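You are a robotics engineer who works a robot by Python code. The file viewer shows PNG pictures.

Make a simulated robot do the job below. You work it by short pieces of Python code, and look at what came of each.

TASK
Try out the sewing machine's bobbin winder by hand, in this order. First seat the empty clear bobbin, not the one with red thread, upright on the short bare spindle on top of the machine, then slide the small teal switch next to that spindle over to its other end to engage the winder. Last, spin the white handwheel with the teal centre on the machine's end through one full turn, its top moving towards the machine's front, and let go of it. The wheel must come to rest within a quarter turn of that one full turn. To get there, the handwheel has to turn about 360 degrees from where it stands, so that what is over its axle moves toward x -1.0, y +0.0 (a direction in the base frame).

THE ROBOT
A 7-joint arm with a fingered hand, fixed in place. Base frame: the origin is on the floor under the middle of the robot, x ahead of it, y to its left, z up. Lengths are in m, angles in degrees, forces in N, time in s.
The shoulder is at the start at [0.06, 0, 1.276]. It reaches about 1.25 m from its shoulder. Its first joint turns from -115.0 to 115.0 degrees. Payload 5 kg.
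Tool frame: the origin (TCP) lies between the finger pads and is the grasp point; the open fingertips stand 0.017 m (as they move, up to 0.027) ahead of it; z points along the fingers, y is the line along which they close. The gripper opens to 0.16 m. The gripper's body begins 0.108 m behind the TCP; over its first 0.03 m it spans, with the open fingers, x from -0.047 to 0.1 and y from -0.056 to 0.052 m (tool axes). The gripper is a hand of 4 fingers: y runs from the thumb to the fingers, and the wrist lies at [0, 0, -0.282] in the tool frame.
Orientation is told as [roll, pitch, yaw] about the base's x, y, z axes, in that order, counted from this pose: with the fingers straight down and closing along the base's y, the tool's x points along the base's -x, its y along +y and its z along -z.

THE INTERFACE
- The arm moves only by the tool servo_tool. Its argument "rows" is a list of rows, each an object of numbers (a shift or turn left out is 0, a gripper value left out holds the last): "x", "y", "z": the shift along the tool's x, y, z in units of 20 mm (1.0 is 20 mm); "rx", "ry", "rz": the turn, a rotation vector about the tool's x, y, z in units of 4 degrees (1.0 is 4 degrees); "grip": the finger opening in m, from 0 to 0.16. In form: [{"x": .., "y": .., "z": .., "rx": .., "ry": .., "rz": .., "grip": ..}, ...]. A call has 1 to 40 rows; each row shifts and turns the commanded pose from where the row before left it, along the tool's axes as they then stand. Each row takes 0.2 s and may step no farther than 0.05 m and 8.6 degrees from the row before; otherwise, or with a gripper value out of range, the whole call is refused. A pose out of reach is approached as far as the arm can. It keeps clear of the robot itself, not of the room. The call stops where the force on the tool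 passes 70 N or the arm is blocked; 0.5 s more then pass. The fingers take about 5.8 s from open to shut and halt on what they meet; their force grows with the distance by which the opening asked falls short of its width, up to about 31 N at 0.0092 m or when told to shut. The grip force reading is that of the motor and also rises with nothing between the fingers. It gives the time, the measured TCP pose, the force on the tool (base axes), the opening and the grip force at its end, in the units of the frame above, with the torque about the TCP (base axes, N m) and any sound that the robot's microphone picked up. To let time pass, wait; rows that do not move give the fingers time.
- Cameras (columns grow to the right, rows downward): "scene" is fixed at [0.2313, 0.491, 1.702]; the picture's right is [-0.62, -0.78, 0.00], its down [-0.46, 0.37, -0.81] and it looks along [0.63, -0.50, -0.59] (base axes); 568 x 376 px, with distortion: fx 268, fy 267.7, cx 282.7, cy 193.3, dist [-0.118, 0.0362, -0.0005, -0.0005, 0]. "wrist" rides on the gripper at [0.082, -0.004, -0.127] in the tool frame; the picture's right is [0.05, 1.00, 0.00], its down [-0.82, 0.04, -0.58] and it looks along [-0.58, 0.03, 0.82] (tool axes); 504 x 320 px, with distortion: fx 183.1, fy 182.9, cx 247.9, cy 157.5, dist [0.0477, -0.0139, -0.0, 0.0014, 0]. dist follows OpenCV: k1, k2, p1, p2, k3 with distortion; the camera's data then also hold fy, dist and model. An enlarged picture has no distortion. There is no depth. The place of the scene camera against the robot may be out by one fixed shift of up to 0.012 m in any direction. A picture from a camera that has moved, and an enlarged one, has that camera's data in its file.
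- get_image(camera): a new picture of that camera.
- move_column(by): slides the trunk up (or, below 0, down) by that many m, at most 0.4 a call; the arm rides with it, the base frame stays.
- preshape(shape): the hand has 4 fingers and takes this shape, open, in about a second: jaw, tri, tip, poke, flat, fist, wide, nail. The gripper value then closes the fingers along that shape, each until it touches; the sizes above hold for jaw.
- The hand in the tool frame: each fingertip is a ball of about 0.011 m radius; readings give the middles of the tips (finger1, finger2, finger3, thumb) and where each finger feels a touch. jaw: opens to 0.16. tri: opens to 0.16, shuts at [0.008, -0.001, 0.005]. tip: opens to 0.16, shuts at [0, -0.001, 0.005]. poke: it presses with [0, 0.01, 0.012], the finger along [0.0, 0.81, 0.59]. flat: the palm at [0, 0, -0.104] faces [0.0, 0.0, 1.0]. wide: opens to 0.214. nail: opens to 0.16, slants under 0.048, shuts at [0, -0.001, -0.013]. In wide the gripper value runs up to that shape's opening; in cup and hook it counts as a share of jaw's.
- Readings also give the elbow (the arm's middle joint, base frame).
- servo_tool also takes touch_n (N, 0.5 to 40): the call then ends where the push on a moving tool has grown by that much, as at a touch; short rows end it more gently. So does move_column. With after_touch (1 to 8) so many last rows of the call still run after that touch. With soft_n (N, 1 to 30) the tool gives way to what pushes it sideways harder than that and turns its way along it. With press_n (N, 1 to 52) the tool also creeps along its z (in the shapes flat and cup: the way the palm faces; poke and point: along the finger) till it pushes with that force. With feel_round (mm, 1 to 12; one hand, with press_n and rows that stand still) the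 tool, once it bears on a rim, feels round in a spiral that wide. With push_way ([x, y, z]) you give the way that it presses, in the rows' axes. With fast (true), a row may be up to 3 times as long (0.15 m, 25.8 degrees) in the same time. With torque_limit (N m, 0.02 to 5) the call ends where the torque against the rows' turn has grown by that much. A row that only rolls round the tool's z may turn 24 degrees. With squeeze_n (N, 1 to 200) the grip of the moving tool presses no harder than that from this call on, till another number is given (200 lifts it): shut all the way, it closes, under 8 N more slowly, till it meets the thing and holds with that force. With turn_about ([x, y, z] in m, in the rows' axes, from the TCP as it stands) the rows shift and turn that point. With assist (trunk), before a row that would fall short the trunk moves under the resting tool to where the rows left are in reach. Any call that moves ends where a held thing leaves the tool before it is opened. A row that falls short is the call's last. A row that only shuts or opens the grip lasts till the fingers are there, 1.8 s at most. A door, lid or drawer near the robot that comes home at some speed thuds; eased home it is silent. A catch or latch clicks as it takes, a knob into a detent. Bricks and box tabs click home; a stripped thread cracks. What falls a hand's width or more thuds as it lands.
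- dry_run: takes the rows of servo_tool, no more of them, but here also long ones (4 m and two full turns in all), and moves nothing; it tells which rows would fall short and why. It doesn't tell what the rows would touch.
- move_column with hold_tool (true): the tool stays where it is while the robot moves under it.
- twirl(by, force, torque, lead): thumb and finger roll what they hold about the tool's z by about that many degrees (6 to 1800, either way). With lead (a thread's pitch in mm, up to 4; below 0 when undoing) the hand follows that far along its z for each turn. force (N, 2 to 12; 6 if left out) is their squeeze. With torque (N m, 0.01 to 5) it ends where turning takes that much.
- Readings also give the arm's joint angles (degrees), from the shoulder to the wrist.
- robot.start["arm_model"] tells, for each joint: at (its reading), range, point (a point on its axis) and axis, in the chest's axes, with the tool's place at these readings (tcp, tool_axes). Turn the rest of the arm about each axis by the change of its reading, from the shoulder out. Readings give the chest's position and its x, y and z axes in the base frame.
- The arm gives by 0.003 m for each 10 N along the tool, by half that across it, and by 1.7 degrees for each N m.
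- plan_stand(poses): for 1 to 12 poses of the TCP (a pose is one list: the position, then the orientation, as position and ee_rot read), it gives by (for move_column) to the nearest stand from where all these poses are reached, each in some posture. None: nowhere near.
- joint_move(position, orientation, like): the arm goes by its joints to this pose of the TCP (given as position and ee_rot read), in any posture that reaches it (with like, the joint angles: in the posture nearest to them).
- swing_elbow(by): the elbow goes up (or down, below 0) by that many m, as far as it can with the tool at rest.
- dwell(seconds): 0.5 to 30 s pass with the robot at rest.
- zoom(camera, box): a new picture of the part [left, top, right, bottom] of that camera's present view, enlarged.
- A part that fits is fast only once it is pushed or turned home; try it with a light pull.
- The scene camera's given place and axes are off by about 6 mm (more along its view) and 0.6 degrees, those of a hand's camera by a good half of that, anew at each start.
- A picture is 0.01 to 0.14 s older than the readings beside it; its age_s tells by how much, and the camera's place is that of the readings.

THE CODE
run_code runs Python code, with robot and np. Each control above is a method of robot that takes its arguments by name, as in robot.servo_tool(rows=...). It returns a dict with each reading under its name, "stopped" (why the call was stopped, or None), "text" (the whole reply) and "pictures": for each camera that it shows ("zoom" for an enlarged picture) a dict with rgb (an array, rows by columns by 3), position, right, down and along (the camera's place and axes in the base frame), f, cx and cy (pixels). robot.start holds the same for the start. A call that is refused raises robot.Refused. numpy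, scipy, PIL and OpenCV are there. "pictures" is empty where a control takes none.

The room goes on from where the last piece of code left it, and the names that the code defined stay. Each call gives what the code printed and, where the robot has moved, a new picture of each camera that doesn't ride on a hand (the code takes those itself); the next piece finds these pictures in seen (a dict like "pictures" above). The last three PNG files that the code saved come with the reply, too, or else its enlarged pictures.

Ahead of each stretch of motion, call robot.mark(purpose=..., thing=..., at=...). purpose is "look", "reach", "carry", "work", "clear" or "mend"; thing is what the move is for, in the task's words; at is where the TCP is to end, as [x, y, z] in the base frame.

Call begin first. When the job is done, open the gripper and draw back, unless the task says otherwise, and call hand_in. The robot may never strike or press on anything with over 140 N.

Request:
begin()

```text
The code runs in /workdir/runs/start0.
t: 0.0
position: [0.5396, 0.0327, 1.3932]
ee_rot: [0.0, -0.1, 0.1]
contact_force: [0.1, -0.1, -0.2]
wrist_torque: [0.02, -0.04, -0.03]
finger_gap: 0.1601
gripper_force: 0.0
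shape: jaw
fingertips: [[0.0301, 0.0903, 0.0068], [0.0, 0.0899, 0.0063], [-0.0304, 0.0891, 0.0071], [-0.0003, -0.0917, 0.0035]]
joint angles: [7.7, -1.7, 11.4, 109.8, 0.3, 71.9, -86.4]
elbow: [0.0896, 0.0068, 1.7752]
trunk travel left (down, up): [-0.631, 0.359]
chest position: [-0.0003, 0.0005, 1.2763]
chest axes: [[1.0, 0.0004, 0.0], [-0.0004, 1.0, -0.0001], [0.0, 0.0001, 1.0]]
at 0 s; pictures: scene
```

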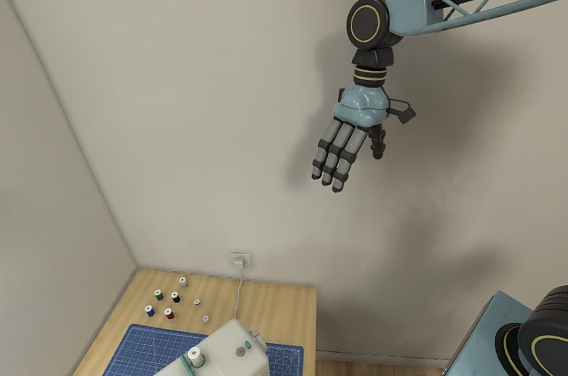

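```python
from PIL import Image
print(robot.start.keys())
print(robot.start['arm_model'])
def save(p,name,s=1):
    im=Image.fromarray(p['rgb'])
    if s!=1: im=im.resize((int(im.width*s),int(im.height*s)),Image.LANCZOS)
    im.save(name)
def info(p): return {k:(v if k!='rgb' else v.shape) for k,v in p.items()}
w0=robot.get_image(camera='wrist')['pictures']['wrist']; print(info(w0)); save(w0,'w0.png',2)
s0=robot.get_image(camera='scene')['pictures']['scene']; print(info(s0)); save(s0,'s0.png',2)
z0=robot.zoom(camera='scene',box=[130,262,300,376])['pictures']['zoom']; print(info(z0)); save(z0,'z0.png')
```

```text
dict_keys(['stopped', 'text', 't', 'position', 'ee_rot', 'contact_force', 'wrist_torque', 'finger_gap', 'gripper_force', 'shape', 'fingertips', 'joint angles', 'elbow', 'trunk travel left (down, up)', 'chest position', 'chest axes', 'pictures', 'arm_model'])
{'at': [7.65, -1.68, 11.37, 109.76, 0.33, 71.89, -86.42], 'range': [[-112.0, 112.0], [-18.0, 155.0], [-147.0, 147.0], [2.0, 147.0], [-164.0, 164.0], [-115.0, 115.0], [-172.0, 172.0]], 'point': [[0.06, -0.0001, -0.0999], [0.06, -0.0001, 0.0001], [0.0556, 0.0005, 0.1498], [0.0885, 0.0046, 0.5003], [0.2418, 0.0145, 0.4955], [0.539, 0.0332, 0.3981], [0.539, 0.0332, 0.3281]], 'axis': [[0.0, 0.0001, -1.0], [0.1332, 0.9911, 0.0001], [-0.0291, 0.0038, 0.9996], [-0.0647, 0.9979, -0.0057], [0.9486, 0.0597, -0.3108], [-0.0629, 0.998, -0.0002], [0.0, -0.0002, -1.0]], 'slides': [False, False, False, False, False, False, False], 'tcp': [0.539, 0.0331, 0.1164], 'tool_axes': [[-1.0, -0.0004, 0.0], [-0.0004, 1.0, -0.0002], [0.0, -0.0002, -1.0]]}
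{'position': array([0.4566, 0.0288, 1.5191]), 'right': array([-0.0531,  0.9986, -0.002 ]), 'down': array([0.8161, 0.0445, 0.5762]), 'along': array([ 0.5754,  0.0289, -0.8174]), 'f': 183.1, 'cx': 247.9, 'cy': 157.5, 'fy': 182.9, 'dist': array([ 0.0477, -0.0139, -0.    ,  0.0014,  0.    ]), 'model': 'radial', 'age_s': 0.038, 'rgb': (320, 504, 3)}
{'position': array([0.2313, 0.491 , 1.702 ]), 'right': array([-0.6225, -0.7826,  0.    ]), 'down': array([-0.4591,  0.3652, -0.8098]), 'along': array([ 0.6338, -0.5041, -0.5866]), 'f': 268.0, 'cx': 282.7, 'cy': 193.3, 'fy': 267.7, 'dist': array([-0.118 ,  0.0362, -0.0005, -0.0005,  0.    ]), 'model': 'radial', 'age_s': 0.079, 'rgb': (376, 568, 3)}
{'position': array([0.2313, 0.491 , 1.702 ]), 'right': array([-0.6225, -0.7826,  0.    ]), 'down': array([-0.4591,  0.3652, -0.8098]), 'along': array([ 0.6338, -0.5041, -0.5866]), 'f': 780.9, 'cx': 498.4, 'cy': -202.3, 'age_s': 0.079, 'rgb': (377, 568, 3)}
at 0 s; pictures: w0.png, s0.png, z0.png
```

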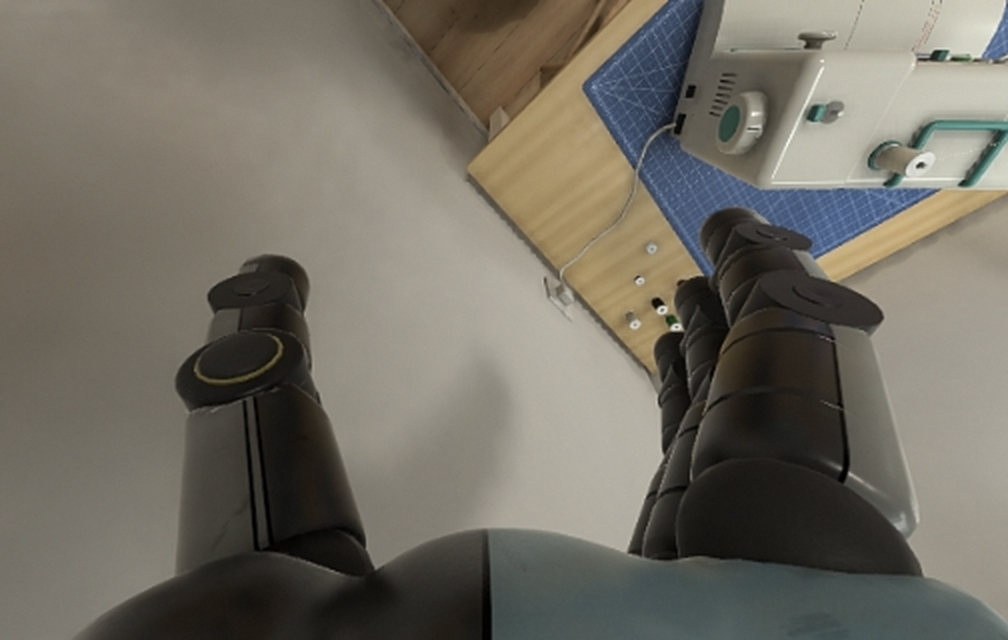

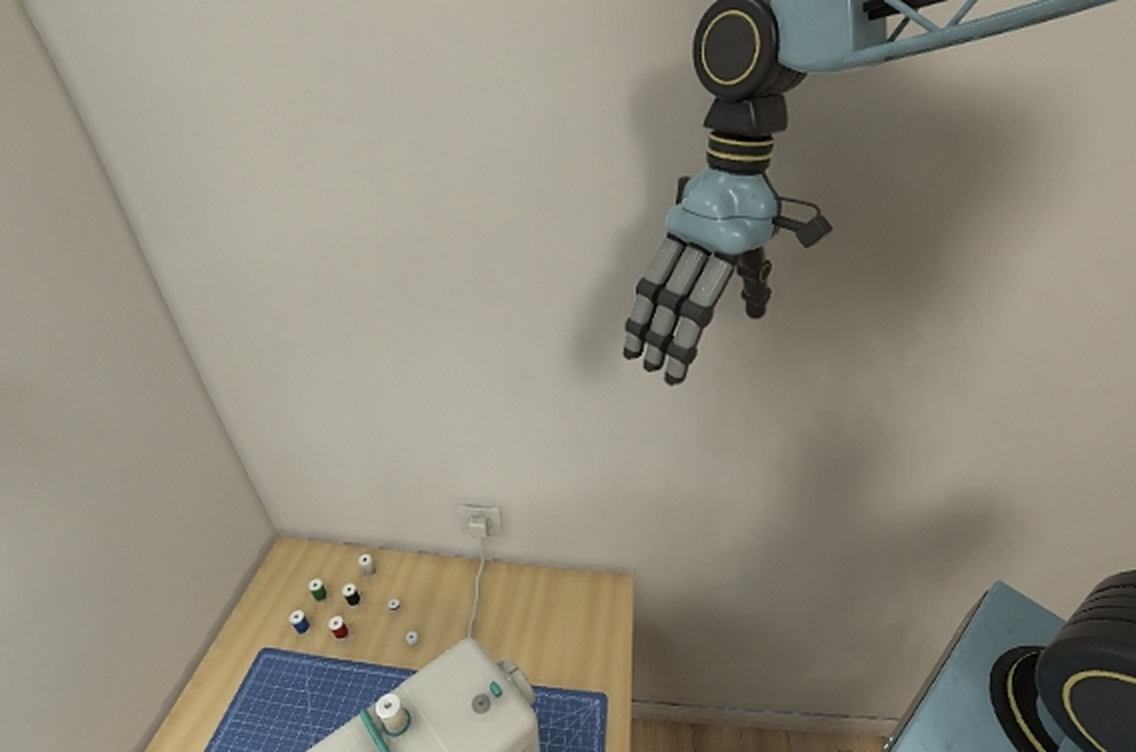

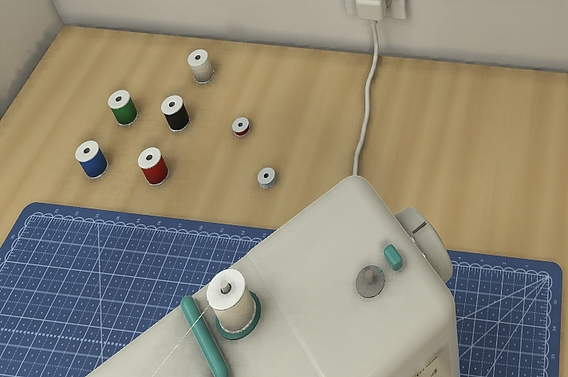

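```python
def zoom(cam,box,name=None,s=1):
    p=robot.zoom(camera=cam,box=box)['pictures']['zoom']
    if name: save(p,name,s)
    return p
zs1=zoom('scene',[215,322,290,372],'a.png',2)
zs2=zoom('scene',[170,285,245,335],'b.png',2)
zw1=zoom('wrist',[345,25,445,89],'c.png',2)
for p in (zs1,zs2,zw1): print(info(p))
```

```text
{'position': array([0.2313, 0.491 , 1.702 ]), 'right': array([-0.6225, -0.7826,  0.    ]), 'down': array([-0.4591,  0.3652, -0.8098]), 'along': array([ 0.6338, -0.5041, -0.5866]), 'f': 1767.0, 'cx': 494.7, 'cy': -873.7, 'age_s': 0.079, 'rgb': (377, 568, 3)}
{'position': array([0.2313, 0.491 , 1.702 ]), 'right': array([-0.6225, -0.7826,  0.    ]), 'down': array([-0.4591,  0.3652, -0.8098]), 'along': array([ 0.6338, -0.5041, -0.5866]), 'f': 1795.7, 'cx': 809.7, 'cy': -625.2, 'age_s': 0.079, 'rgb': (377, 568, 3)}
{'position': array([0.4566, 0.0288, 1.5191]), 'right': array([-0.0531,  0.9986, -0.002 ]), 'down': array([0.8161, 0.0445, 0.5762]), 'along': array([ 0.5754,  0.0289, -0.8174]), 'f': 927.8, 'cx': -465.8, 'cy': 652.9, 'age_s': 0.038, 'rgb': (319, 504, 3)}
at 0 s; pictures: a.png, b.png, c.png
```

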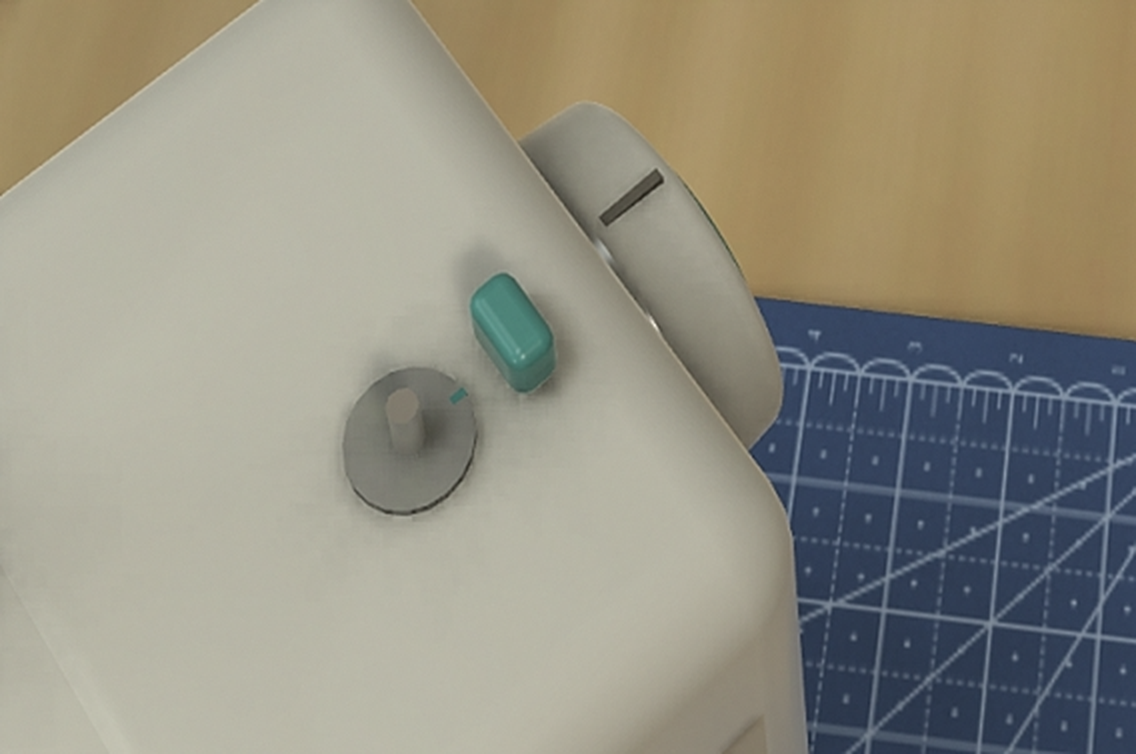

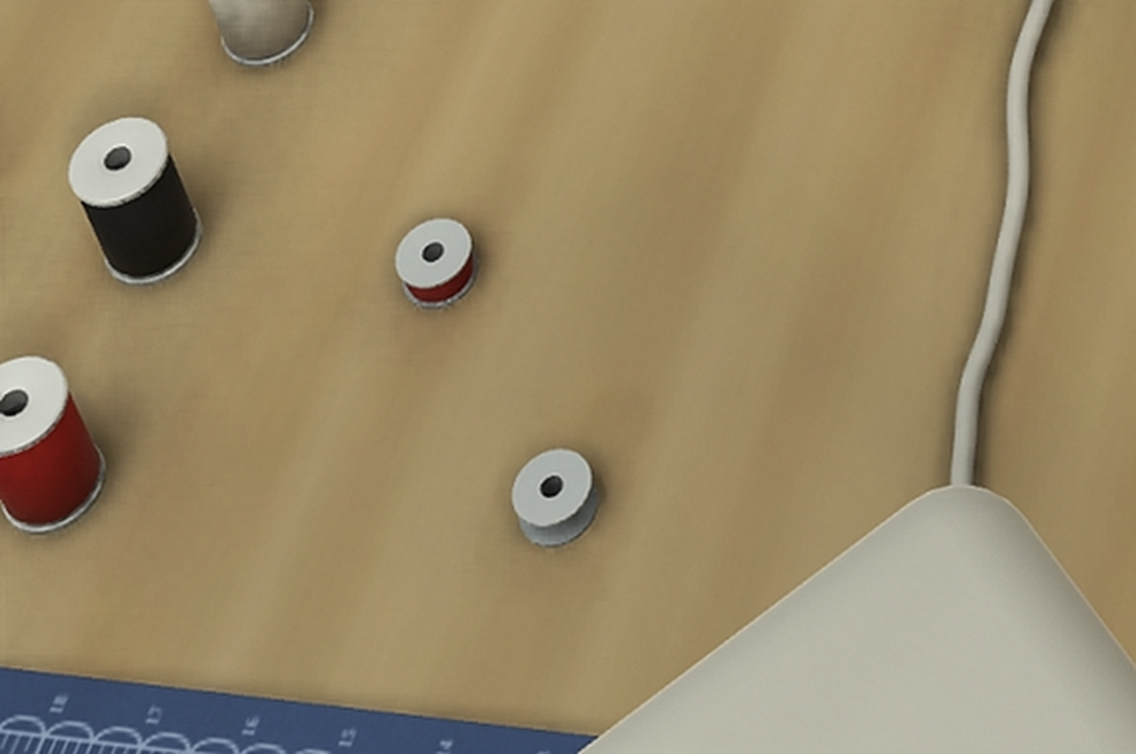

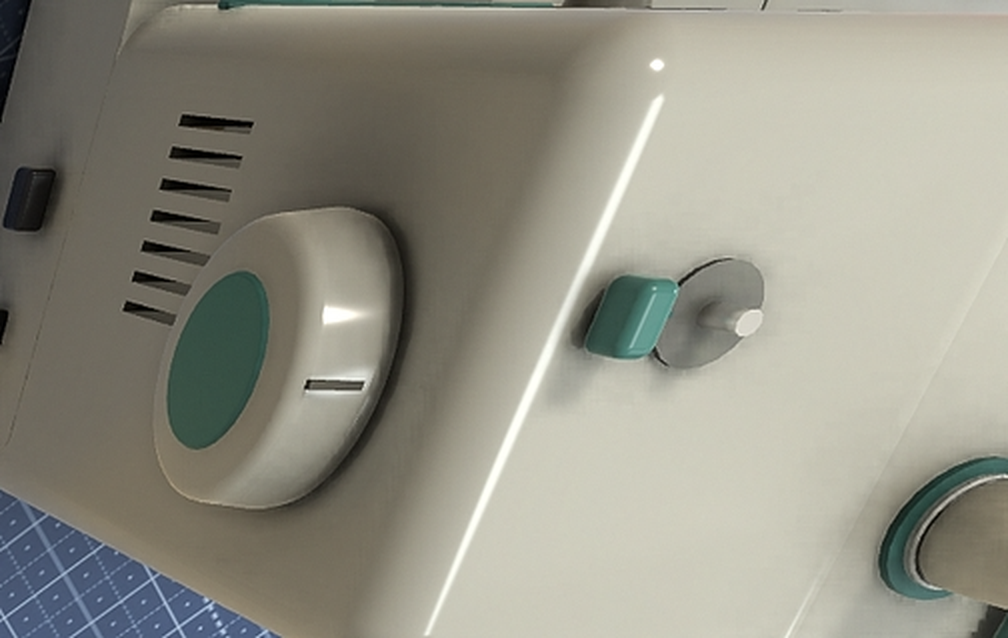

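```python
zw2=zoom('wrist',[285,110,369,164],'a.png',2)
zw3=zoom('wrist',[330,0,504,110],'b.png',2)
zw4=zoom('wrist',[220,20,380,170],'c.png',2)
import cv2
def ray(p,u,v,s=1):
    # u,v in picture enlarged by s (PIL resize)
    u=(u+0.5)/s-0.5; v=(v+0.5)/s-0.5
    if 'dist' in p:
        K=np.array([[p['f'],0,p['cx']],[0,p['fy'],p['cy']],[0,0,1]])
        x,y=cv2.undistortPoints(np.array([[[u,v]]],float),K,np.array(p['dist']))[0,0]
    else:
        x=(u-p['cx'])/p['f']; y=(v-p['cy'])/p['f']
    d=p['right']*x+p['down']*y+p['along']
    return np.array(p['position']),d/np.linalg.norm(d)
def tri(*rays):
    A=np.zeros((3,3));b=np.zeros(3)
    for o,d in rays:
        M=np.eye(3)-np.outer(d,d);A+=M;b+=M@o
    X=np.linalg.solve(A,b)
    return X.round(4),[round(float(np.linalg.norm(np.cross(X-o,d))),4) for o,d in rays]
def onz(r,z):
    o,d=r; return (o+d*(z-o[2])/d[2]).round(4)
def proj(p,X,s=1):
    d=np.array(X)-p['position']
    c=np.array([d@p['right'],d@p['down'],d@p['along']])
    if 'dist' in p:
        K=np.array([[p['f'],0,p['cx']],[0,p['fy'],p['cy']],[0,0,1]])
        uv=cv2.projectPoints(c[None],np.zeros(3),np.zeros(3),K,np.array(p['dist']))[0][0,0]
    else: uv=np.array([p['f']*c[0]/c[2]+p['cx'],p['f']*c[1]/c[2]+p['cy']])
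    return (uv+0.5)*s-0.5
print('spindle top',tri(ray(zs1,402,405,2),ray(zw1,749,322,2)))
print('disc',tri(ray(zs1,409,440,2),ray(zw1,709,313,2)))
print('mark in',tri(ray(zs1,603,220,2),ray(zw1,364,385,2)))
print('mark out',tri(ray(zs1,660,176,2),ray(zw1,306,385,2)))
print('switch top',tri(ray(zs1,511,316,2),ray(zw1,652,318,2)))
```

```text
spindle top (array([0.4985, 0.4002, 1.0625]), [0.0039, 0.0039])
disc (array([0.4983, 0.4003, 1.05  ]), [0.0039, 0.0039])
mark in (array([0.5205, 0.3486, 1.0204]), [0.0041, 0.0041])
mark out (array([0.5213, 0.3354, 1.0187]), [0.0039, 0.0039])
switch top (array([0.4989, 0.3784, 1.0628]), [0.0039, 0.0039])
at 0 s; pictures: a.png, b.png, c.png
```

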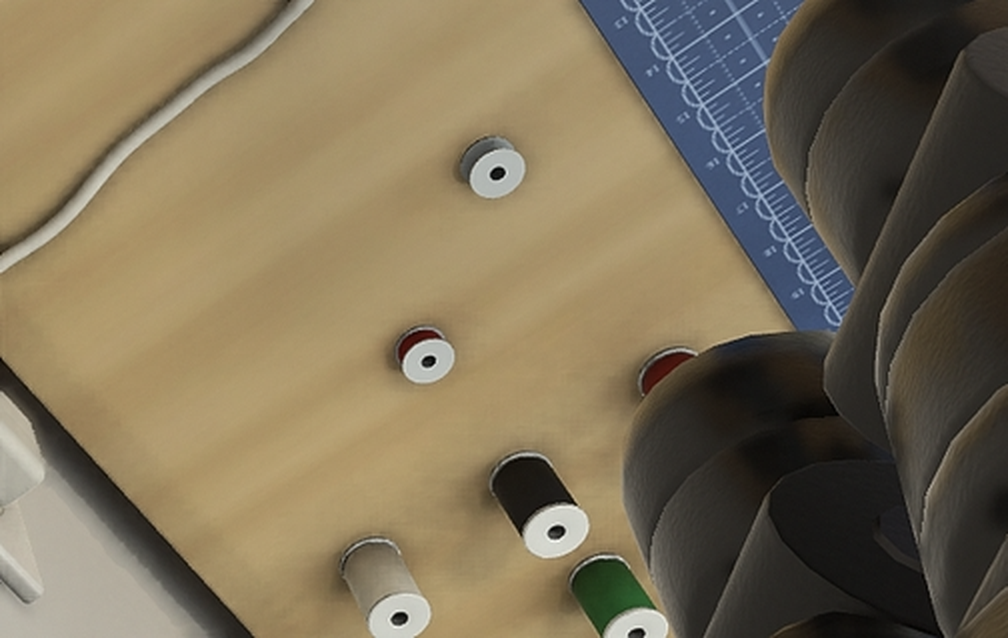

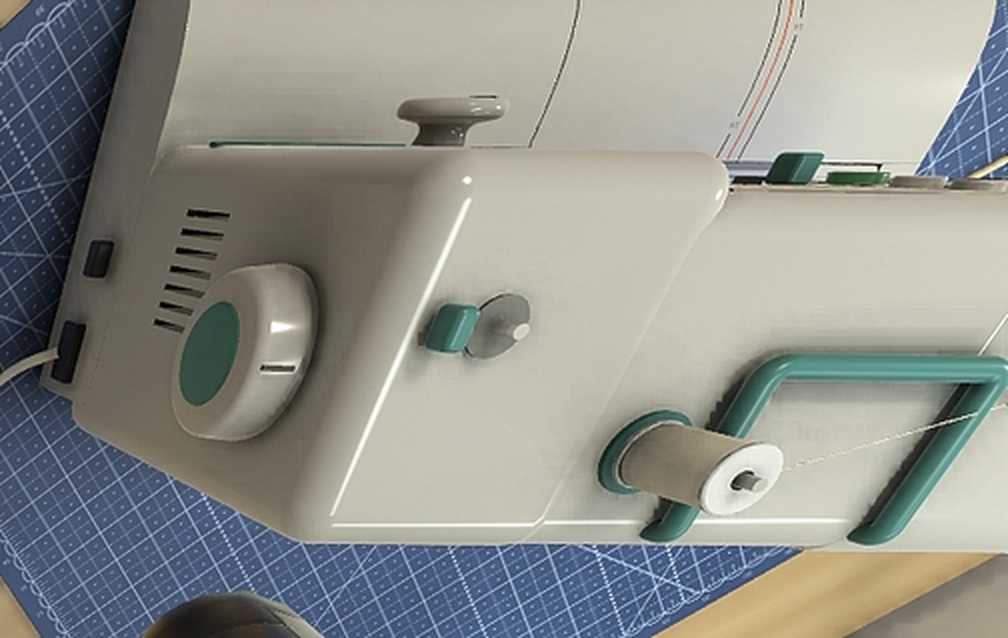

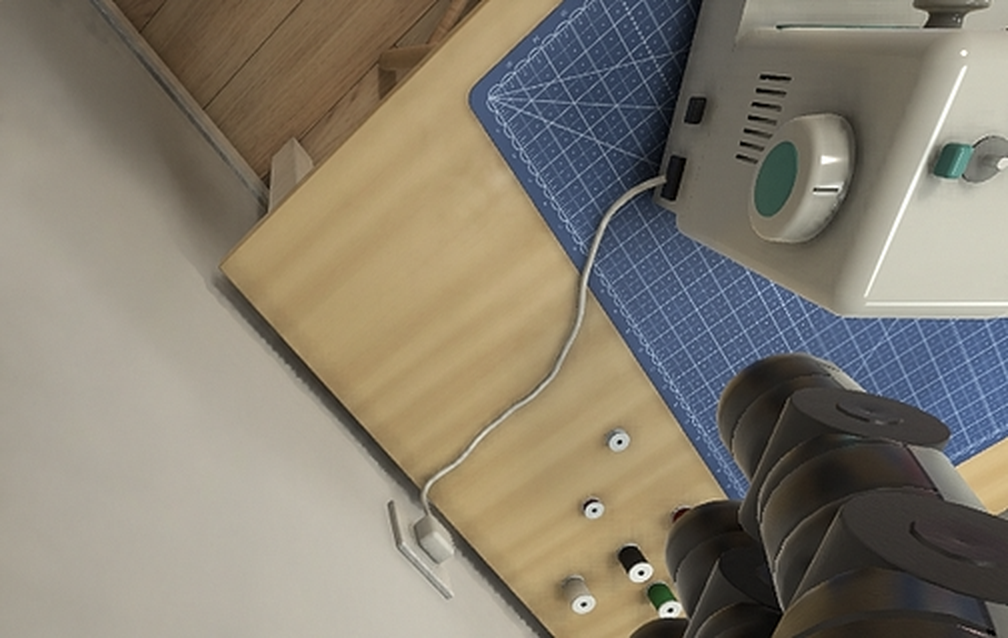

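```python
print('clear bobbin top',tri(ray(zs2,552,486,2),ray(zw2,498,173,2)))
print('red bobbin top',tri(ray(zs2,433,252,2),ray(zw2,429,361,2)))
print('black top',tri(ray(zs2,118,158,2),ray(zw2,557,532,2)))
print('white top',tri(ray(z0,198,57),ray(zw2,400,618,2)))
print('green top',tri(ray(z0,119,98),ray(zw2,637,634,2)))
print('table corner',tri(ray(s0,633,574,2),ray(zw4,221,267,2)))
print('mat corner',tri(ray(s0,606,694,2),ray(zw4,470,97,2)))
print('plug',tri(ray(s0,478,523,2),ray(zw4,435,540,2)))
print('spool top',tri(ray(z0,226,287),ray(zw3,757,483,2)))
for n,(u,v) in dict(red=(151,157),blue=(87,151)).items(): print(n,onz(ray(z0,u,v),0.79))
print('table far corner',onz(ray(s0,279,538,2),0.75))
for uv in [(218,360),(252,272),(198,449),(268,310),(168,400)]:
    o,d=ray(zw1,*uv,2); print(uv,o+d*(0.328-o[1])/d[1])
for uv in [(467,150),(330,540),(722,160),(545,535),(1000,545)]:
    print(uv,onz(ray(zw3,*uv,2),1.047))
```

```text
clear bobbin top (array([0.8004, 0.398 , 0.7571]), [0.0068, 0.0068])
red bobbin top (array([0.8842, 0.3951, 0.7565]), [0.0073, 0.0073])
black top (array([0.9449, 0.4558, 0.7865]), [0.0077, 0.0077])
white top (array([0.9914, 0.4028, 0.7877]), [0.008, 0.008])
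green top (array([0.9957, 0.5066, 0.786 ]), [0.0081, 0.0081])
table corner (array([ 0.6449, -0.0188,  0.7653]), [0.006, 0.006])
mat corner (array([0.5013, 0.1831, 0.7591]), [0.0048, 0.0048])
plug (array([0.8658, 0.197 , 0.8708]), [0.0108, 0.0108])
spool top (array([0.5393, 0.4889, 1.0966]), [0.0034, 0.0034])
red [0.8964 0.5025 0.79  ]
blue [0.9529 0.5613 0.79  ]
table far corner [1.2079 0.5371 0.75  ]
(218, 360) [0.51711585 0.328      0.98619101]
(252, 272) [0.49706156 0.328      0.98687661]
(198, 449) [0.53725456 0.328      0.99216024]
(268, 310) [0.50394773 0.328      1.00009038]
(168, 400) [0.52924639 0.328      0.96932685]
(467, 150) [0.4416 0.3584 1.047 ]
(330, 540) [0.5777 0.3745 1.047 ]
(722, 160) [0.4396 0.4507 1.047 ]
(545, 535) [0.5707 0.4649 1.047 ]
(1000, 545) [0.5643 0.6614 1.047 ]
at 0 s; pictures: none, as the robot has not moved
```

```python
zb=zoom('scene',[193,310,219,327],'a.png',2)
zf=zoom('scene',[300,130,395,195],'b.png',2)
zt=zoom('wrist',[90,115,174,169],'c.png',2)
def circ(P):
    P=np.array(P)[:,:2];A=np.c_[2*P,np.ones(len(P))];s=np.linalg.lstsq(A,(P**2).sum(1),rcond=None)[0]
    r=np.sqrt(s[2]+s[0]**2+s[1]**2);return s[:2].round(4),round(r,5),np.round(np.linalg.norm(P-s[:2],axis=1)-r,4)
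print(circ([onz(ray(zs2,u,v,2),0.757) for u,v in [(512,495),(560,448),(593,478),(545,526),(528,461),(578,511)]]))
print(circ([onz(ray(zs1,u,v,2),1.050) for u,v in [(343,447),(416,367),(475,430),(402,511)]]))
print(circ([onz(ray(zs1,u,v,2),1.0625) for u,v in [(387,406),(403,388),(418,403),(401,423)]]))
```

```text
(array([0.8079, 0.3993]), np.float64(0.01072), array([-0.0002, -0.    , -0.0001,  0.0001,  0.0002,  0.0001]))
(array([0.5025, 0.4012]), np.float64(0.01118), array([-0.0001,  0.0001, -0.0001,  0.0001]))
(array([0.5023, 0.4013]), np.float64(0.00265), array([-0.0001,  0.0001, -0.0001,  0.0001]))
at 0 s; pictures: a.png, b.png, c.png
```

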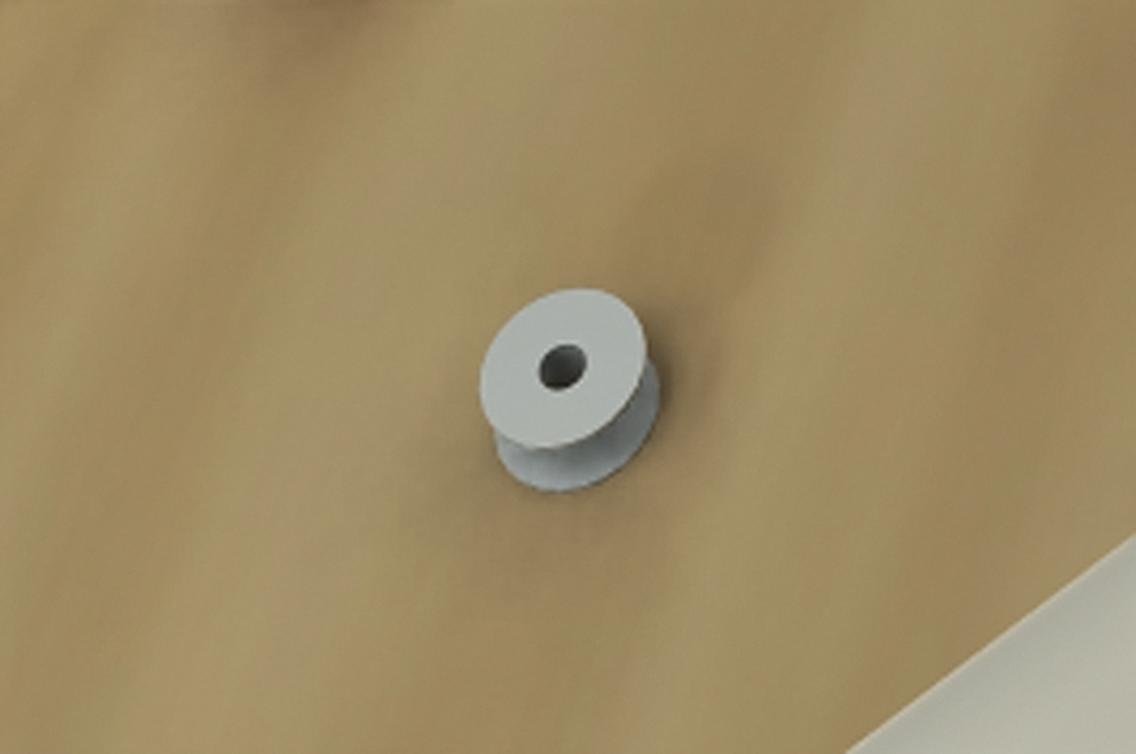

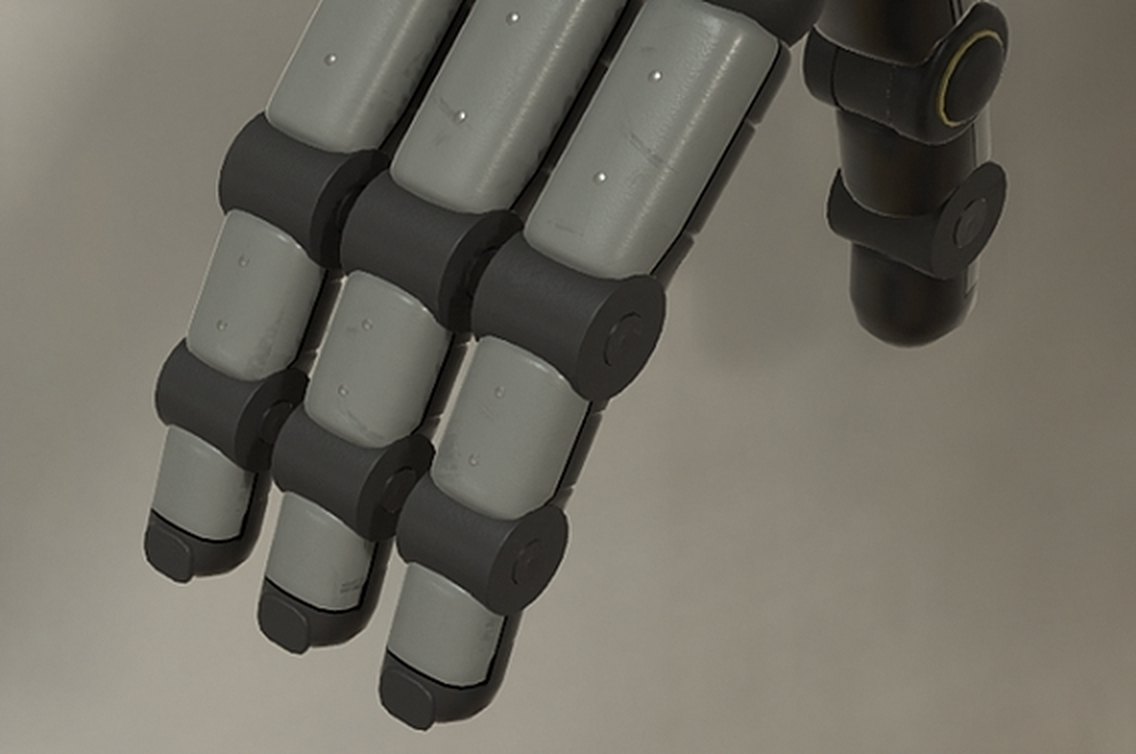

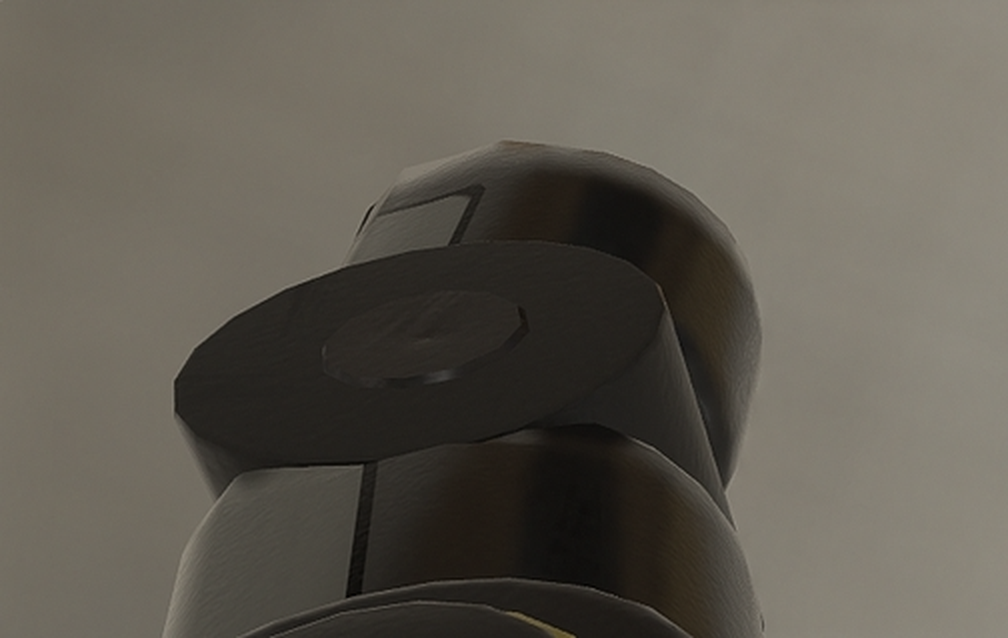

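```python
from scipy.spatial.transform import Rotation as Rot, Slerp
from scipy.interpolate import CubicSpline, PchipInterpolator
R0=np.diag([-1.,1,-1])
def RR(e): return Rot.from_euler('xyz',e,degrees=True).as_matrix()@R0
def EE(R): return Rot.from_matrix(R@R0).as_euler('xyz',degrees=True)
last=robot.start
def show(r):
    global last
    last=r; print(r['text']); return r
def rows_from(p0,Ra,poses,grips=None):
    rows=[];p=np.array(p0,float);R=Ra
    for i,(q,Q) in enumerate(poses):
        d=R.T@(np.array(q)-p)/0.02; w=Rot.from_matrix(R.T@Q).as_rotvec(degrees=True)/4
        row=dict(x=float(d[0]),y=float(d[1]),z=float(d[2]),rx=float(w[0]),ry=float(w[1]),rz=float(w[2]))
        if grips is not None:
            g=grips if np.isscalar(grips) else grips[i]
            if g is not None: row['grip']=float(g)
        rows.append(row);p=np.array(q);R=Q
    return rows
def bez(ctrl,Ra,Rb,n,r0=0,r1=1):
    # Bezier path, eased by arc length
    ctrl=np.array(ctrl,float);from math import comb
    t=np.linspace(0,1,400);m=len(ctrl)-1
    P=sum(comb(m,k)*(t**k*(1-t)**(m-k))[:,None]*ctrl[k] for k in range(m+1))
    L=np.r_[0,np.cumsum(np.linalg.norm(np.diff(P,axis=0),axis=1))]+t*1e-9;L/=L[-1]
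    v=np.minimum(np.minimum(np.arange(1,n+1),np.arange(n,0,-1)),max(1,min(4,n/3)));s=np.cumsum(v)/v.sum()
    w=Rot.from_matrix(Ra.T@Rb).as_rotvec()
    return [(np.array([np.interp(a,L,P[:,k]) for k in range(3)]),Ra@Rot.from_rotvec(w*np.clip((a-r0)/(r1-r0),0,1)).as_matrix()) for a in s]
def cur(): return np.array(last['position']),RR(last['ee_rot'])
top=onz(ray(zb,563,367,2),0.757)
for h in (0.010,0.011,0.012,0.013):
    a=np.linspace(0,2*np.pi,200);U=np.array([proj(zb,top+[0.0107*np.cos(t),0.0107*np.sin(t),-h],2) for t in a]);print(h,U.max(0))
robot.mark(purpose='reach',thing='empty clear bobbin',at=[0.80,0.398,0.762])
show(robot.preshape(shape='tip'))
p,R=cur()
for yaw in (0,-90):
    rows=rows_from(p,R,bez([p,[0.62,0.33,1.30],[0.795,0.398,1.15],[0.795,0.398,0.92]],R,RR([0,0,yaw]),22),0.045)
    print(robot.dry_run(rows=rows)['text'])
```

```text
0.01 [660.91665079 489.5788611 ]
0.011 [662.20491099 493.61142723]
0.012 [663.49162091 497.63908746]
0.013 [664.77678337 501.66185072]
t: 0.9
position: [0.5397, 0.0325, 1.3931]
ee_rot: [0.0, -0.1, 0.1]
contact_force: [-0.9, 0.8, -0.4]
wrist_torque: [-0.01, 0.02, 0.02]
finger_gap: 0.1601
gripper_force: 0.0
shape: tip
fingertips: [[0.0304, 0.1238, -0.0141], [0.0, 0.0899, 0.0063], [-0.0297, 0.124, -0.0141], [-0.0006, -0.0925, 0.0043]]
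joint angles: [7.7, -1.7, 11.4, 109.8, 0.3, 71.9, -86.4]
elbow: [0.0896, 0.0068, 1.7752]
trunk travel left (down, up): [-0.631, 0.359]
chest position: [-0.0002, 0.0005, 1.2763]
chest axes: [[1.0, -0.0001, 0.0], [0.0001, 1.0, -0.0001], [0.0, 0.0001, 1.0]]
every row is in reach
fingertips at the last pose, as now bent (base frame): [[0.764, 0.522, 0.933], [0.794, 0.488, 0.912], [0.824, 0.522, 0.933], [0.794, 0.305, 0.915]]
every row is in reach
fingertips at the last pose, as now bent (base frame): [[0.918, 0.428, 0.933], [0.884, 0.398, 0.912], [0.918, 0.368, 0.933], [0.701, 0.398, 0.915]]
at 1 s; pictures: scene
```

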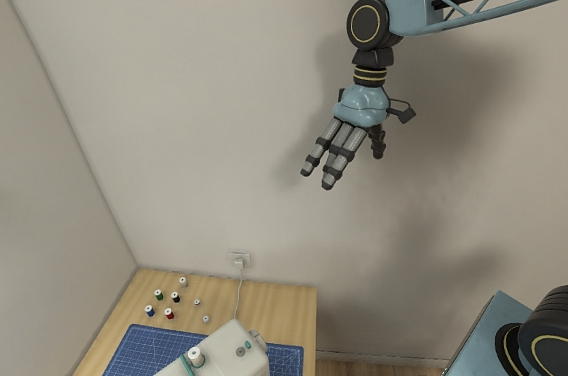

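```python
p,R=cur()
rows=rows_from(p,R,bez([p,[0.62,0.30,1.32],[0.797,0.398,1.15],[0.797,0.398,0.89]],R,RR([0,0,0]),22),0.042)
r=show(robot.servo_tool(rows=rows))
def zat(cam,X,name=None,w=84,s=2):
    base=robot.get_image(camera=cam)['pictures'][cam]
    H,W=base['rgb'].shape[:2]
    u,v=proj(base,X);h=w*H/W
    l=int(round(np.clip(u-w/2,0,W-w)));t=int(round(np.clip(v-h/2,0,H-h-1)))
    return zoom(cam,[l,t,l+w,t+int(round(h))],name,s)
w1=robot.get_image(camera='wrist')['pictures']['wrist'];save(w1,'a.png',2);print(info(w1))
B=np.array([0.800,0.398,0.757])
b1=zat('wrist',B,'b.png');r1=r
```

```text
t: 6.0
position: [0.7966, 0.398, 0.8886]
ee_rot: [0.0, -0.1, 0.1]
contact_force: [0.2, 0.4, -0.8]
wrist_torque: [0.03, 0.01, 0.01]
finger_gap: 0.0421
gripper_force: 0.1
shape: tip
fingertips: [[0.0312, 0.1242, -0.0143], [-0.0004, 0.0303, 0.0057], [-0.0299, 0.1232, -0.0147], [-0.0004, -0.034, 0.0039]]
joint angles: [-20.8, 65.3, 14.1, 68.4, -17.3, 48.3, -51.6]
elbow: [0.4956, 0.1751, 1.4464]
joints allow a turn about the tool's z of: [260.0, -140.0]
trunk travel left (down, up): [-0.631, 0.359]
chest position: [-0.0002, 0.0007, 1.2763]
chest axes: [[1.0, 0.0, -0.0001], [0.0, 1.0, -0.0002], [0.0001, 0.0002, 1.0]]
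{'position': array([0.7138, 0.3924, 1.0165]), 'right': array([-5.130e-02,  9.987e-01,  3.000e-04]), 'down': array([0.8149, 0.0416, 0.578 ]), 'along': array([ 0.5772,  0.0298, -0.816 ]), 'f': 183.1, 'cx': 247.9, 'cy': 157.5, 'fy': 182.9, 'dist': array([ 0.0477, -0.0139, -0.    ,  0.0014,  0.    ]), 'model': 'radial', 'age_s': 0.029, 'rgb': (320, 504, 3)}
at 6 s; pictures: scene, a.png, b.png
```

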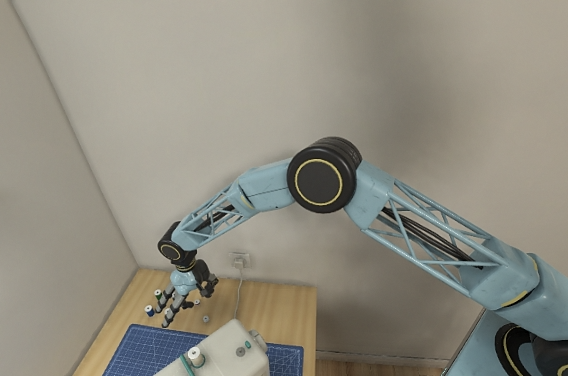

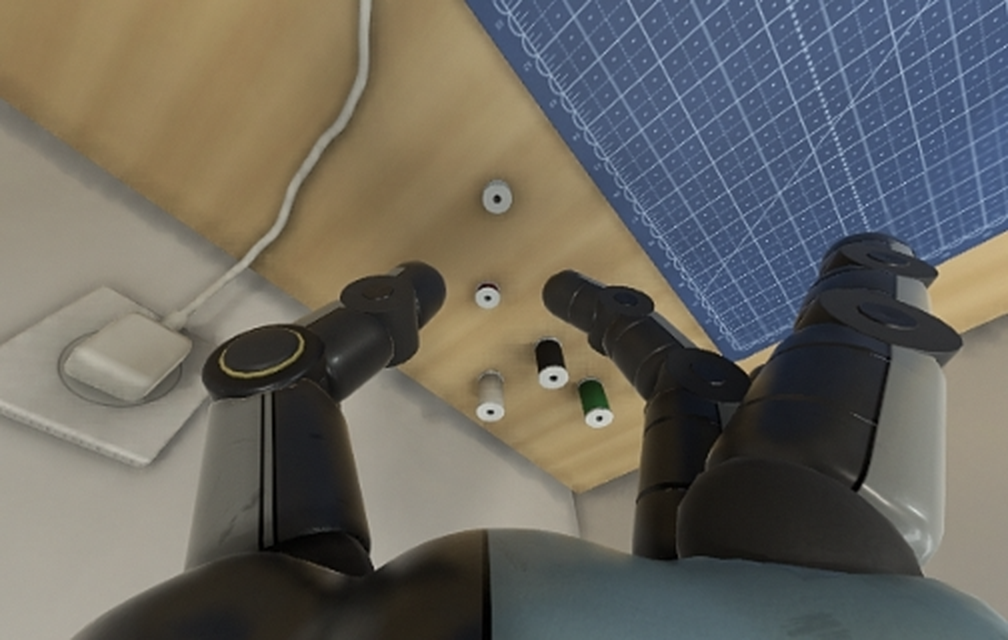

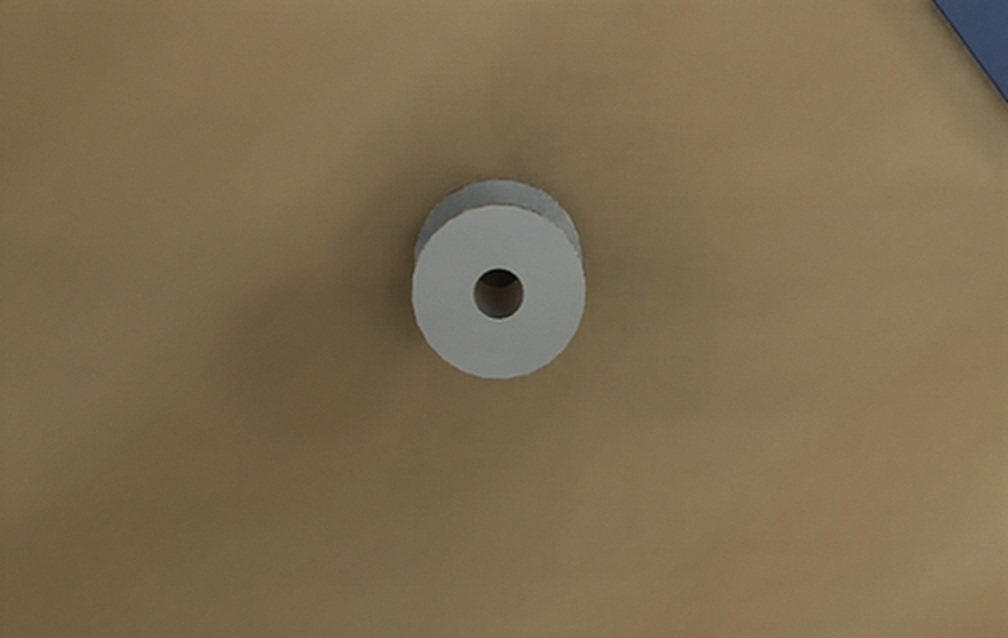

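```python
print(tri(ray(b1,498.5,293.5,2),ray(zw2,498,173,2)))
for z in (0.752,0.757,0.762,0.767):
    print(z,circ([onz(ray(b1,u,v,2),z) for u,v in [(412,293),(585,293),(498,205),(498,378)]]))
b1r=zat('wrist',[0.93,0.43,0.77],'a.png',w=130)
p,R=cur()
ft=np.array(last['fingertips'])
f1a=zat('wrist',p+R@ft[1],'b.png',w=60)
f1b=zat('wrist',p+R@ft[3],'c.png',w=60)
print(proj(f1a,p+R@ft[1],2),proj(f1b,p+R@ft[3],2),f1a['f'])
```

```text
(array([0.7978, 0.398 , 0.7502]), [0.0014, 0.0014])
0.752 (array([0.7985, 0.3976]), np.float64(0.01039), array([ 0.,  0., -0., -0.]))
0.757 (array([0.7969, 0.3975]), np.float64(0.01019), array([ 0.,  0., -0., -0.]))
0.762 (array([0.7954, 0.3974]), np.float64(0.01001), array([-0., -0.,  0.,  0.]))
0.767 (array([0.7937, 0.3973]), np.float64(0.00984), array([-0., -0.,  0.,  0.]))
[498.7180207  323.98344295] [504.98522636 323.58507066] 1535.9
at 6 s; pictures: a.png, b.png, c.png
```

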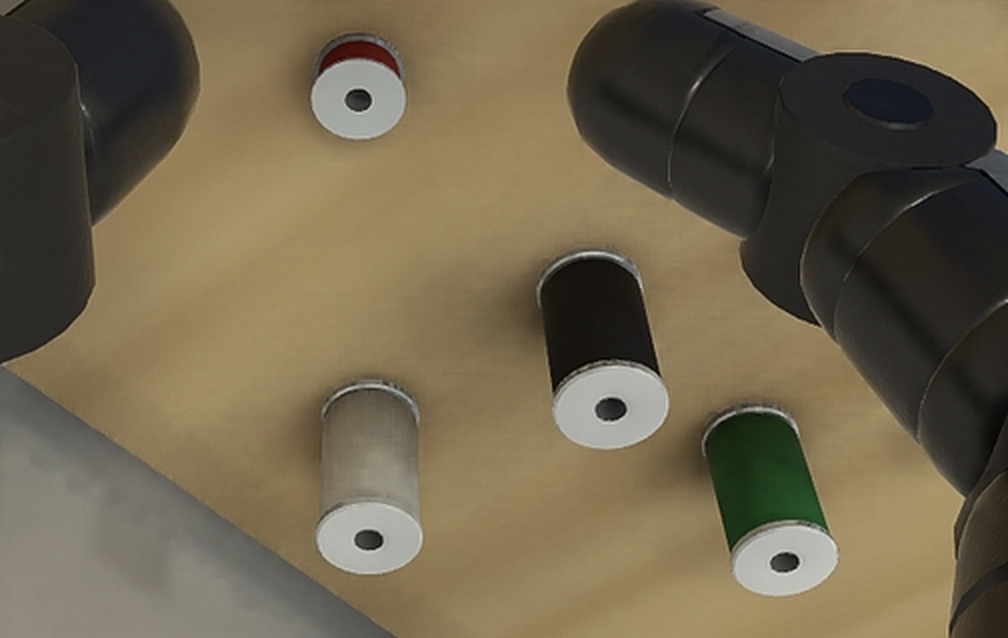

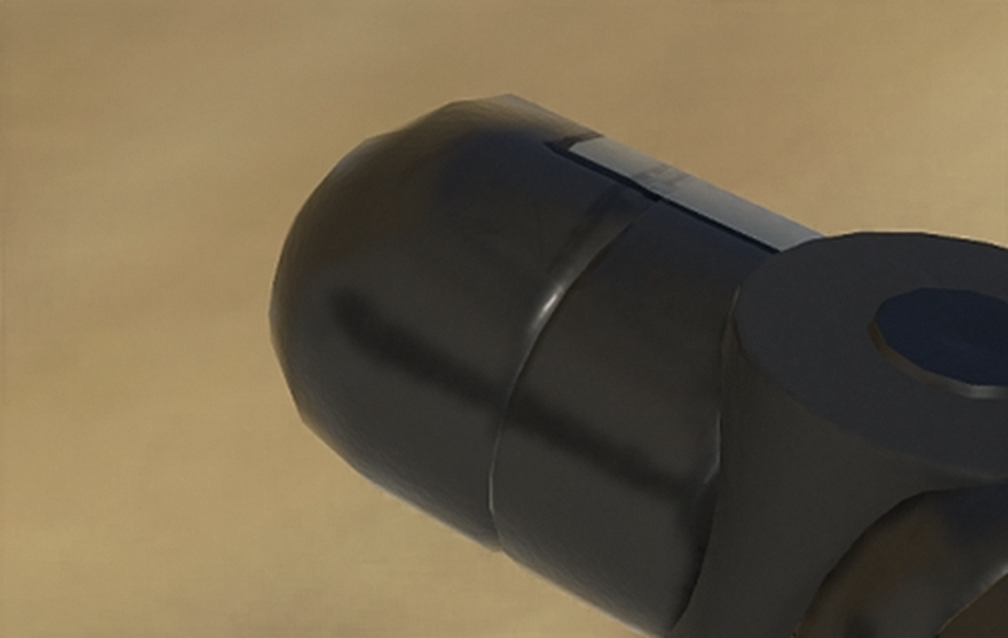

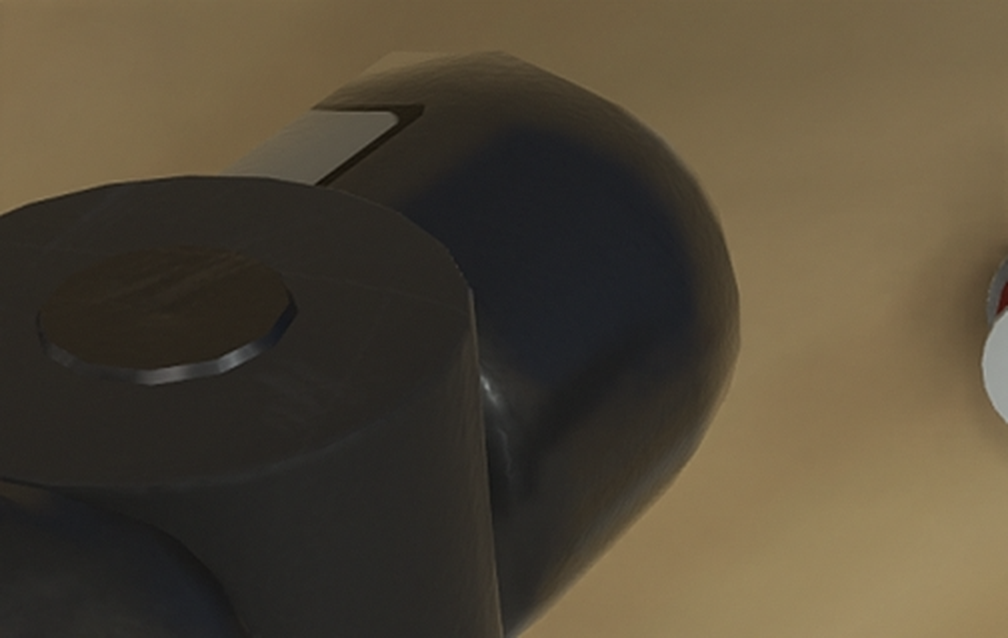

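```python
from scipy.optimize import least_squares
obs={ # name: list of (pic,cam,u,v,scale)
'bob':[(zs2,'s',552,486,2),(zw2,'w',498,173,2),(b1,'w',498.5,293.5,2)],
'redb':[(zs2,'s',433,252,2),(zw2,'w',429,361,2),(b1r,'w',358,99.5,2)],
'black':[(zs2,'s',118,158,2),(zw2,'w',557,532,2),(b1r,'w',610.5,409,2)],
'white':[(z0,'s',198,57,1),(zw2,'w',400,618,2),(b1r,'w',369,539.5,2)],
'green':[(z0,'s',119,98,1),(zw2,'w',637,635,2),(b1r,'w',785,562,2)],
'spin':[(zs1,'s',402,405,2),(zw1,'w',749,322,2)],
'disc':[(zs1,'s',409,440,2),(zw1,'w',709,313,2)],
'mi':[(zs1,'s',603,220,2),(zw1,'w',364,385,2)],
'mo':[(zs1,'s',660,176,2),(zw1,'w',306,385,2)],
'spool':[(z0,'s',226,287,1),(zw3,'w',757,483,2)],
}
def camM(p):
    M=np.c_[p['right'],p['down'],p['along']];U,_,V=np.linalg.svd(M);return U@V
def BA(obs,verbose=True):
    names=list(obs);X0=np.array([tri(*[ray(p,u,v,s) for p,c,u,v,s in obs[n]])[0] for n in names])
    def f(x):
        cal={'s':x[0:6],'w':x[6:12]};X=x[12:].reshape(-1,3);res=[]
        for i,n in enumerate(names):
            for p,c,u,v,s in obs[n]:
                M=camM(p);o,d=ray(p,u,v,s)
                o=o+M@cal[c][:3];d=M@Rot.from_rotvec(cal[c][3:]).as_matrix()@M.T@d
                D=X[i]-o;L=np.linalg.norm(D)
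                res+=list(np.cross(D,d)/np.hypot(0.0002,0.0008*L))
        res+=list(x[0:3]/0.007)+list(x[3:6]/np.radians(0.5))+list(x[6:9]/np.array([0.001,0.001,0.003]))+list(x[9:12]/np.radians(0.3))
        return np.array(res)
    s=least_squares(f,np.r_[np.zeros(12),X0.ravel()],x_scale=0.001)
    C=np.sqrt(np.diag(np.linalg.inv(s.jac.T@s.jac)))
    x=s.x
    if verbose:
        print('cost',s.cost,'scene',x[:3].round(4),np.degrees(x[3:6]).round(2),'wrist',x[6:9].round(4),np.degrees(x[9:12]).round(2))
        for i,n in enumerate(names): print(n,x[12+3*i:15+3*i].round(4),C[12+3*i:15+3*i].round(4))
    return {n:x[12+3*i:15+3*i] for i,n in enumerate(names)},{'s':x[:6],'w':x[6:12]}
P,cal=BA(obs)
p,R=cur()
sf=zat('scene',p,'a.png',w=70)
```

```text
cost 2.190110534138219 scene [-0.0012  0.0005  0.0027] [-0.36  0.33 -0.08] wrist [ 0.     -0.     -0.0005] [-0.36  0.15  0.05]
bob [0.798  0.3983 0.7586] [0.0021 0.0011 0.0032]
redb [0.8806 0.3948 0.7594] [0.0025 0.0011 0.0034]
black [0.94   0.4544 0.791 ] [0.0029 0.0012 0.0033]
white [0.9861 0.402  0.7919] [0.0028 0.0012 0.003 ]
green [0.99   0.5047 0.7914] [0.003  0.0014 0.0031]
spin [0.4973 0.4008 1.0626] [0.002  0.0022 0.0036]
disc [0.4972 0.4009 1.0501] [0.002  0.0022 0.0036]
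mi [0.5194 0.3493 1.02  ] [0.002  0.002  0.0036]
mo [0.5203 0.3363 1.0182] [0.002  0.0019 0.0036]
spool [0.5379 0.4886 1.0978] [0.0021 0.0025 0.0035]
at 6 s; pictures: a.png
```

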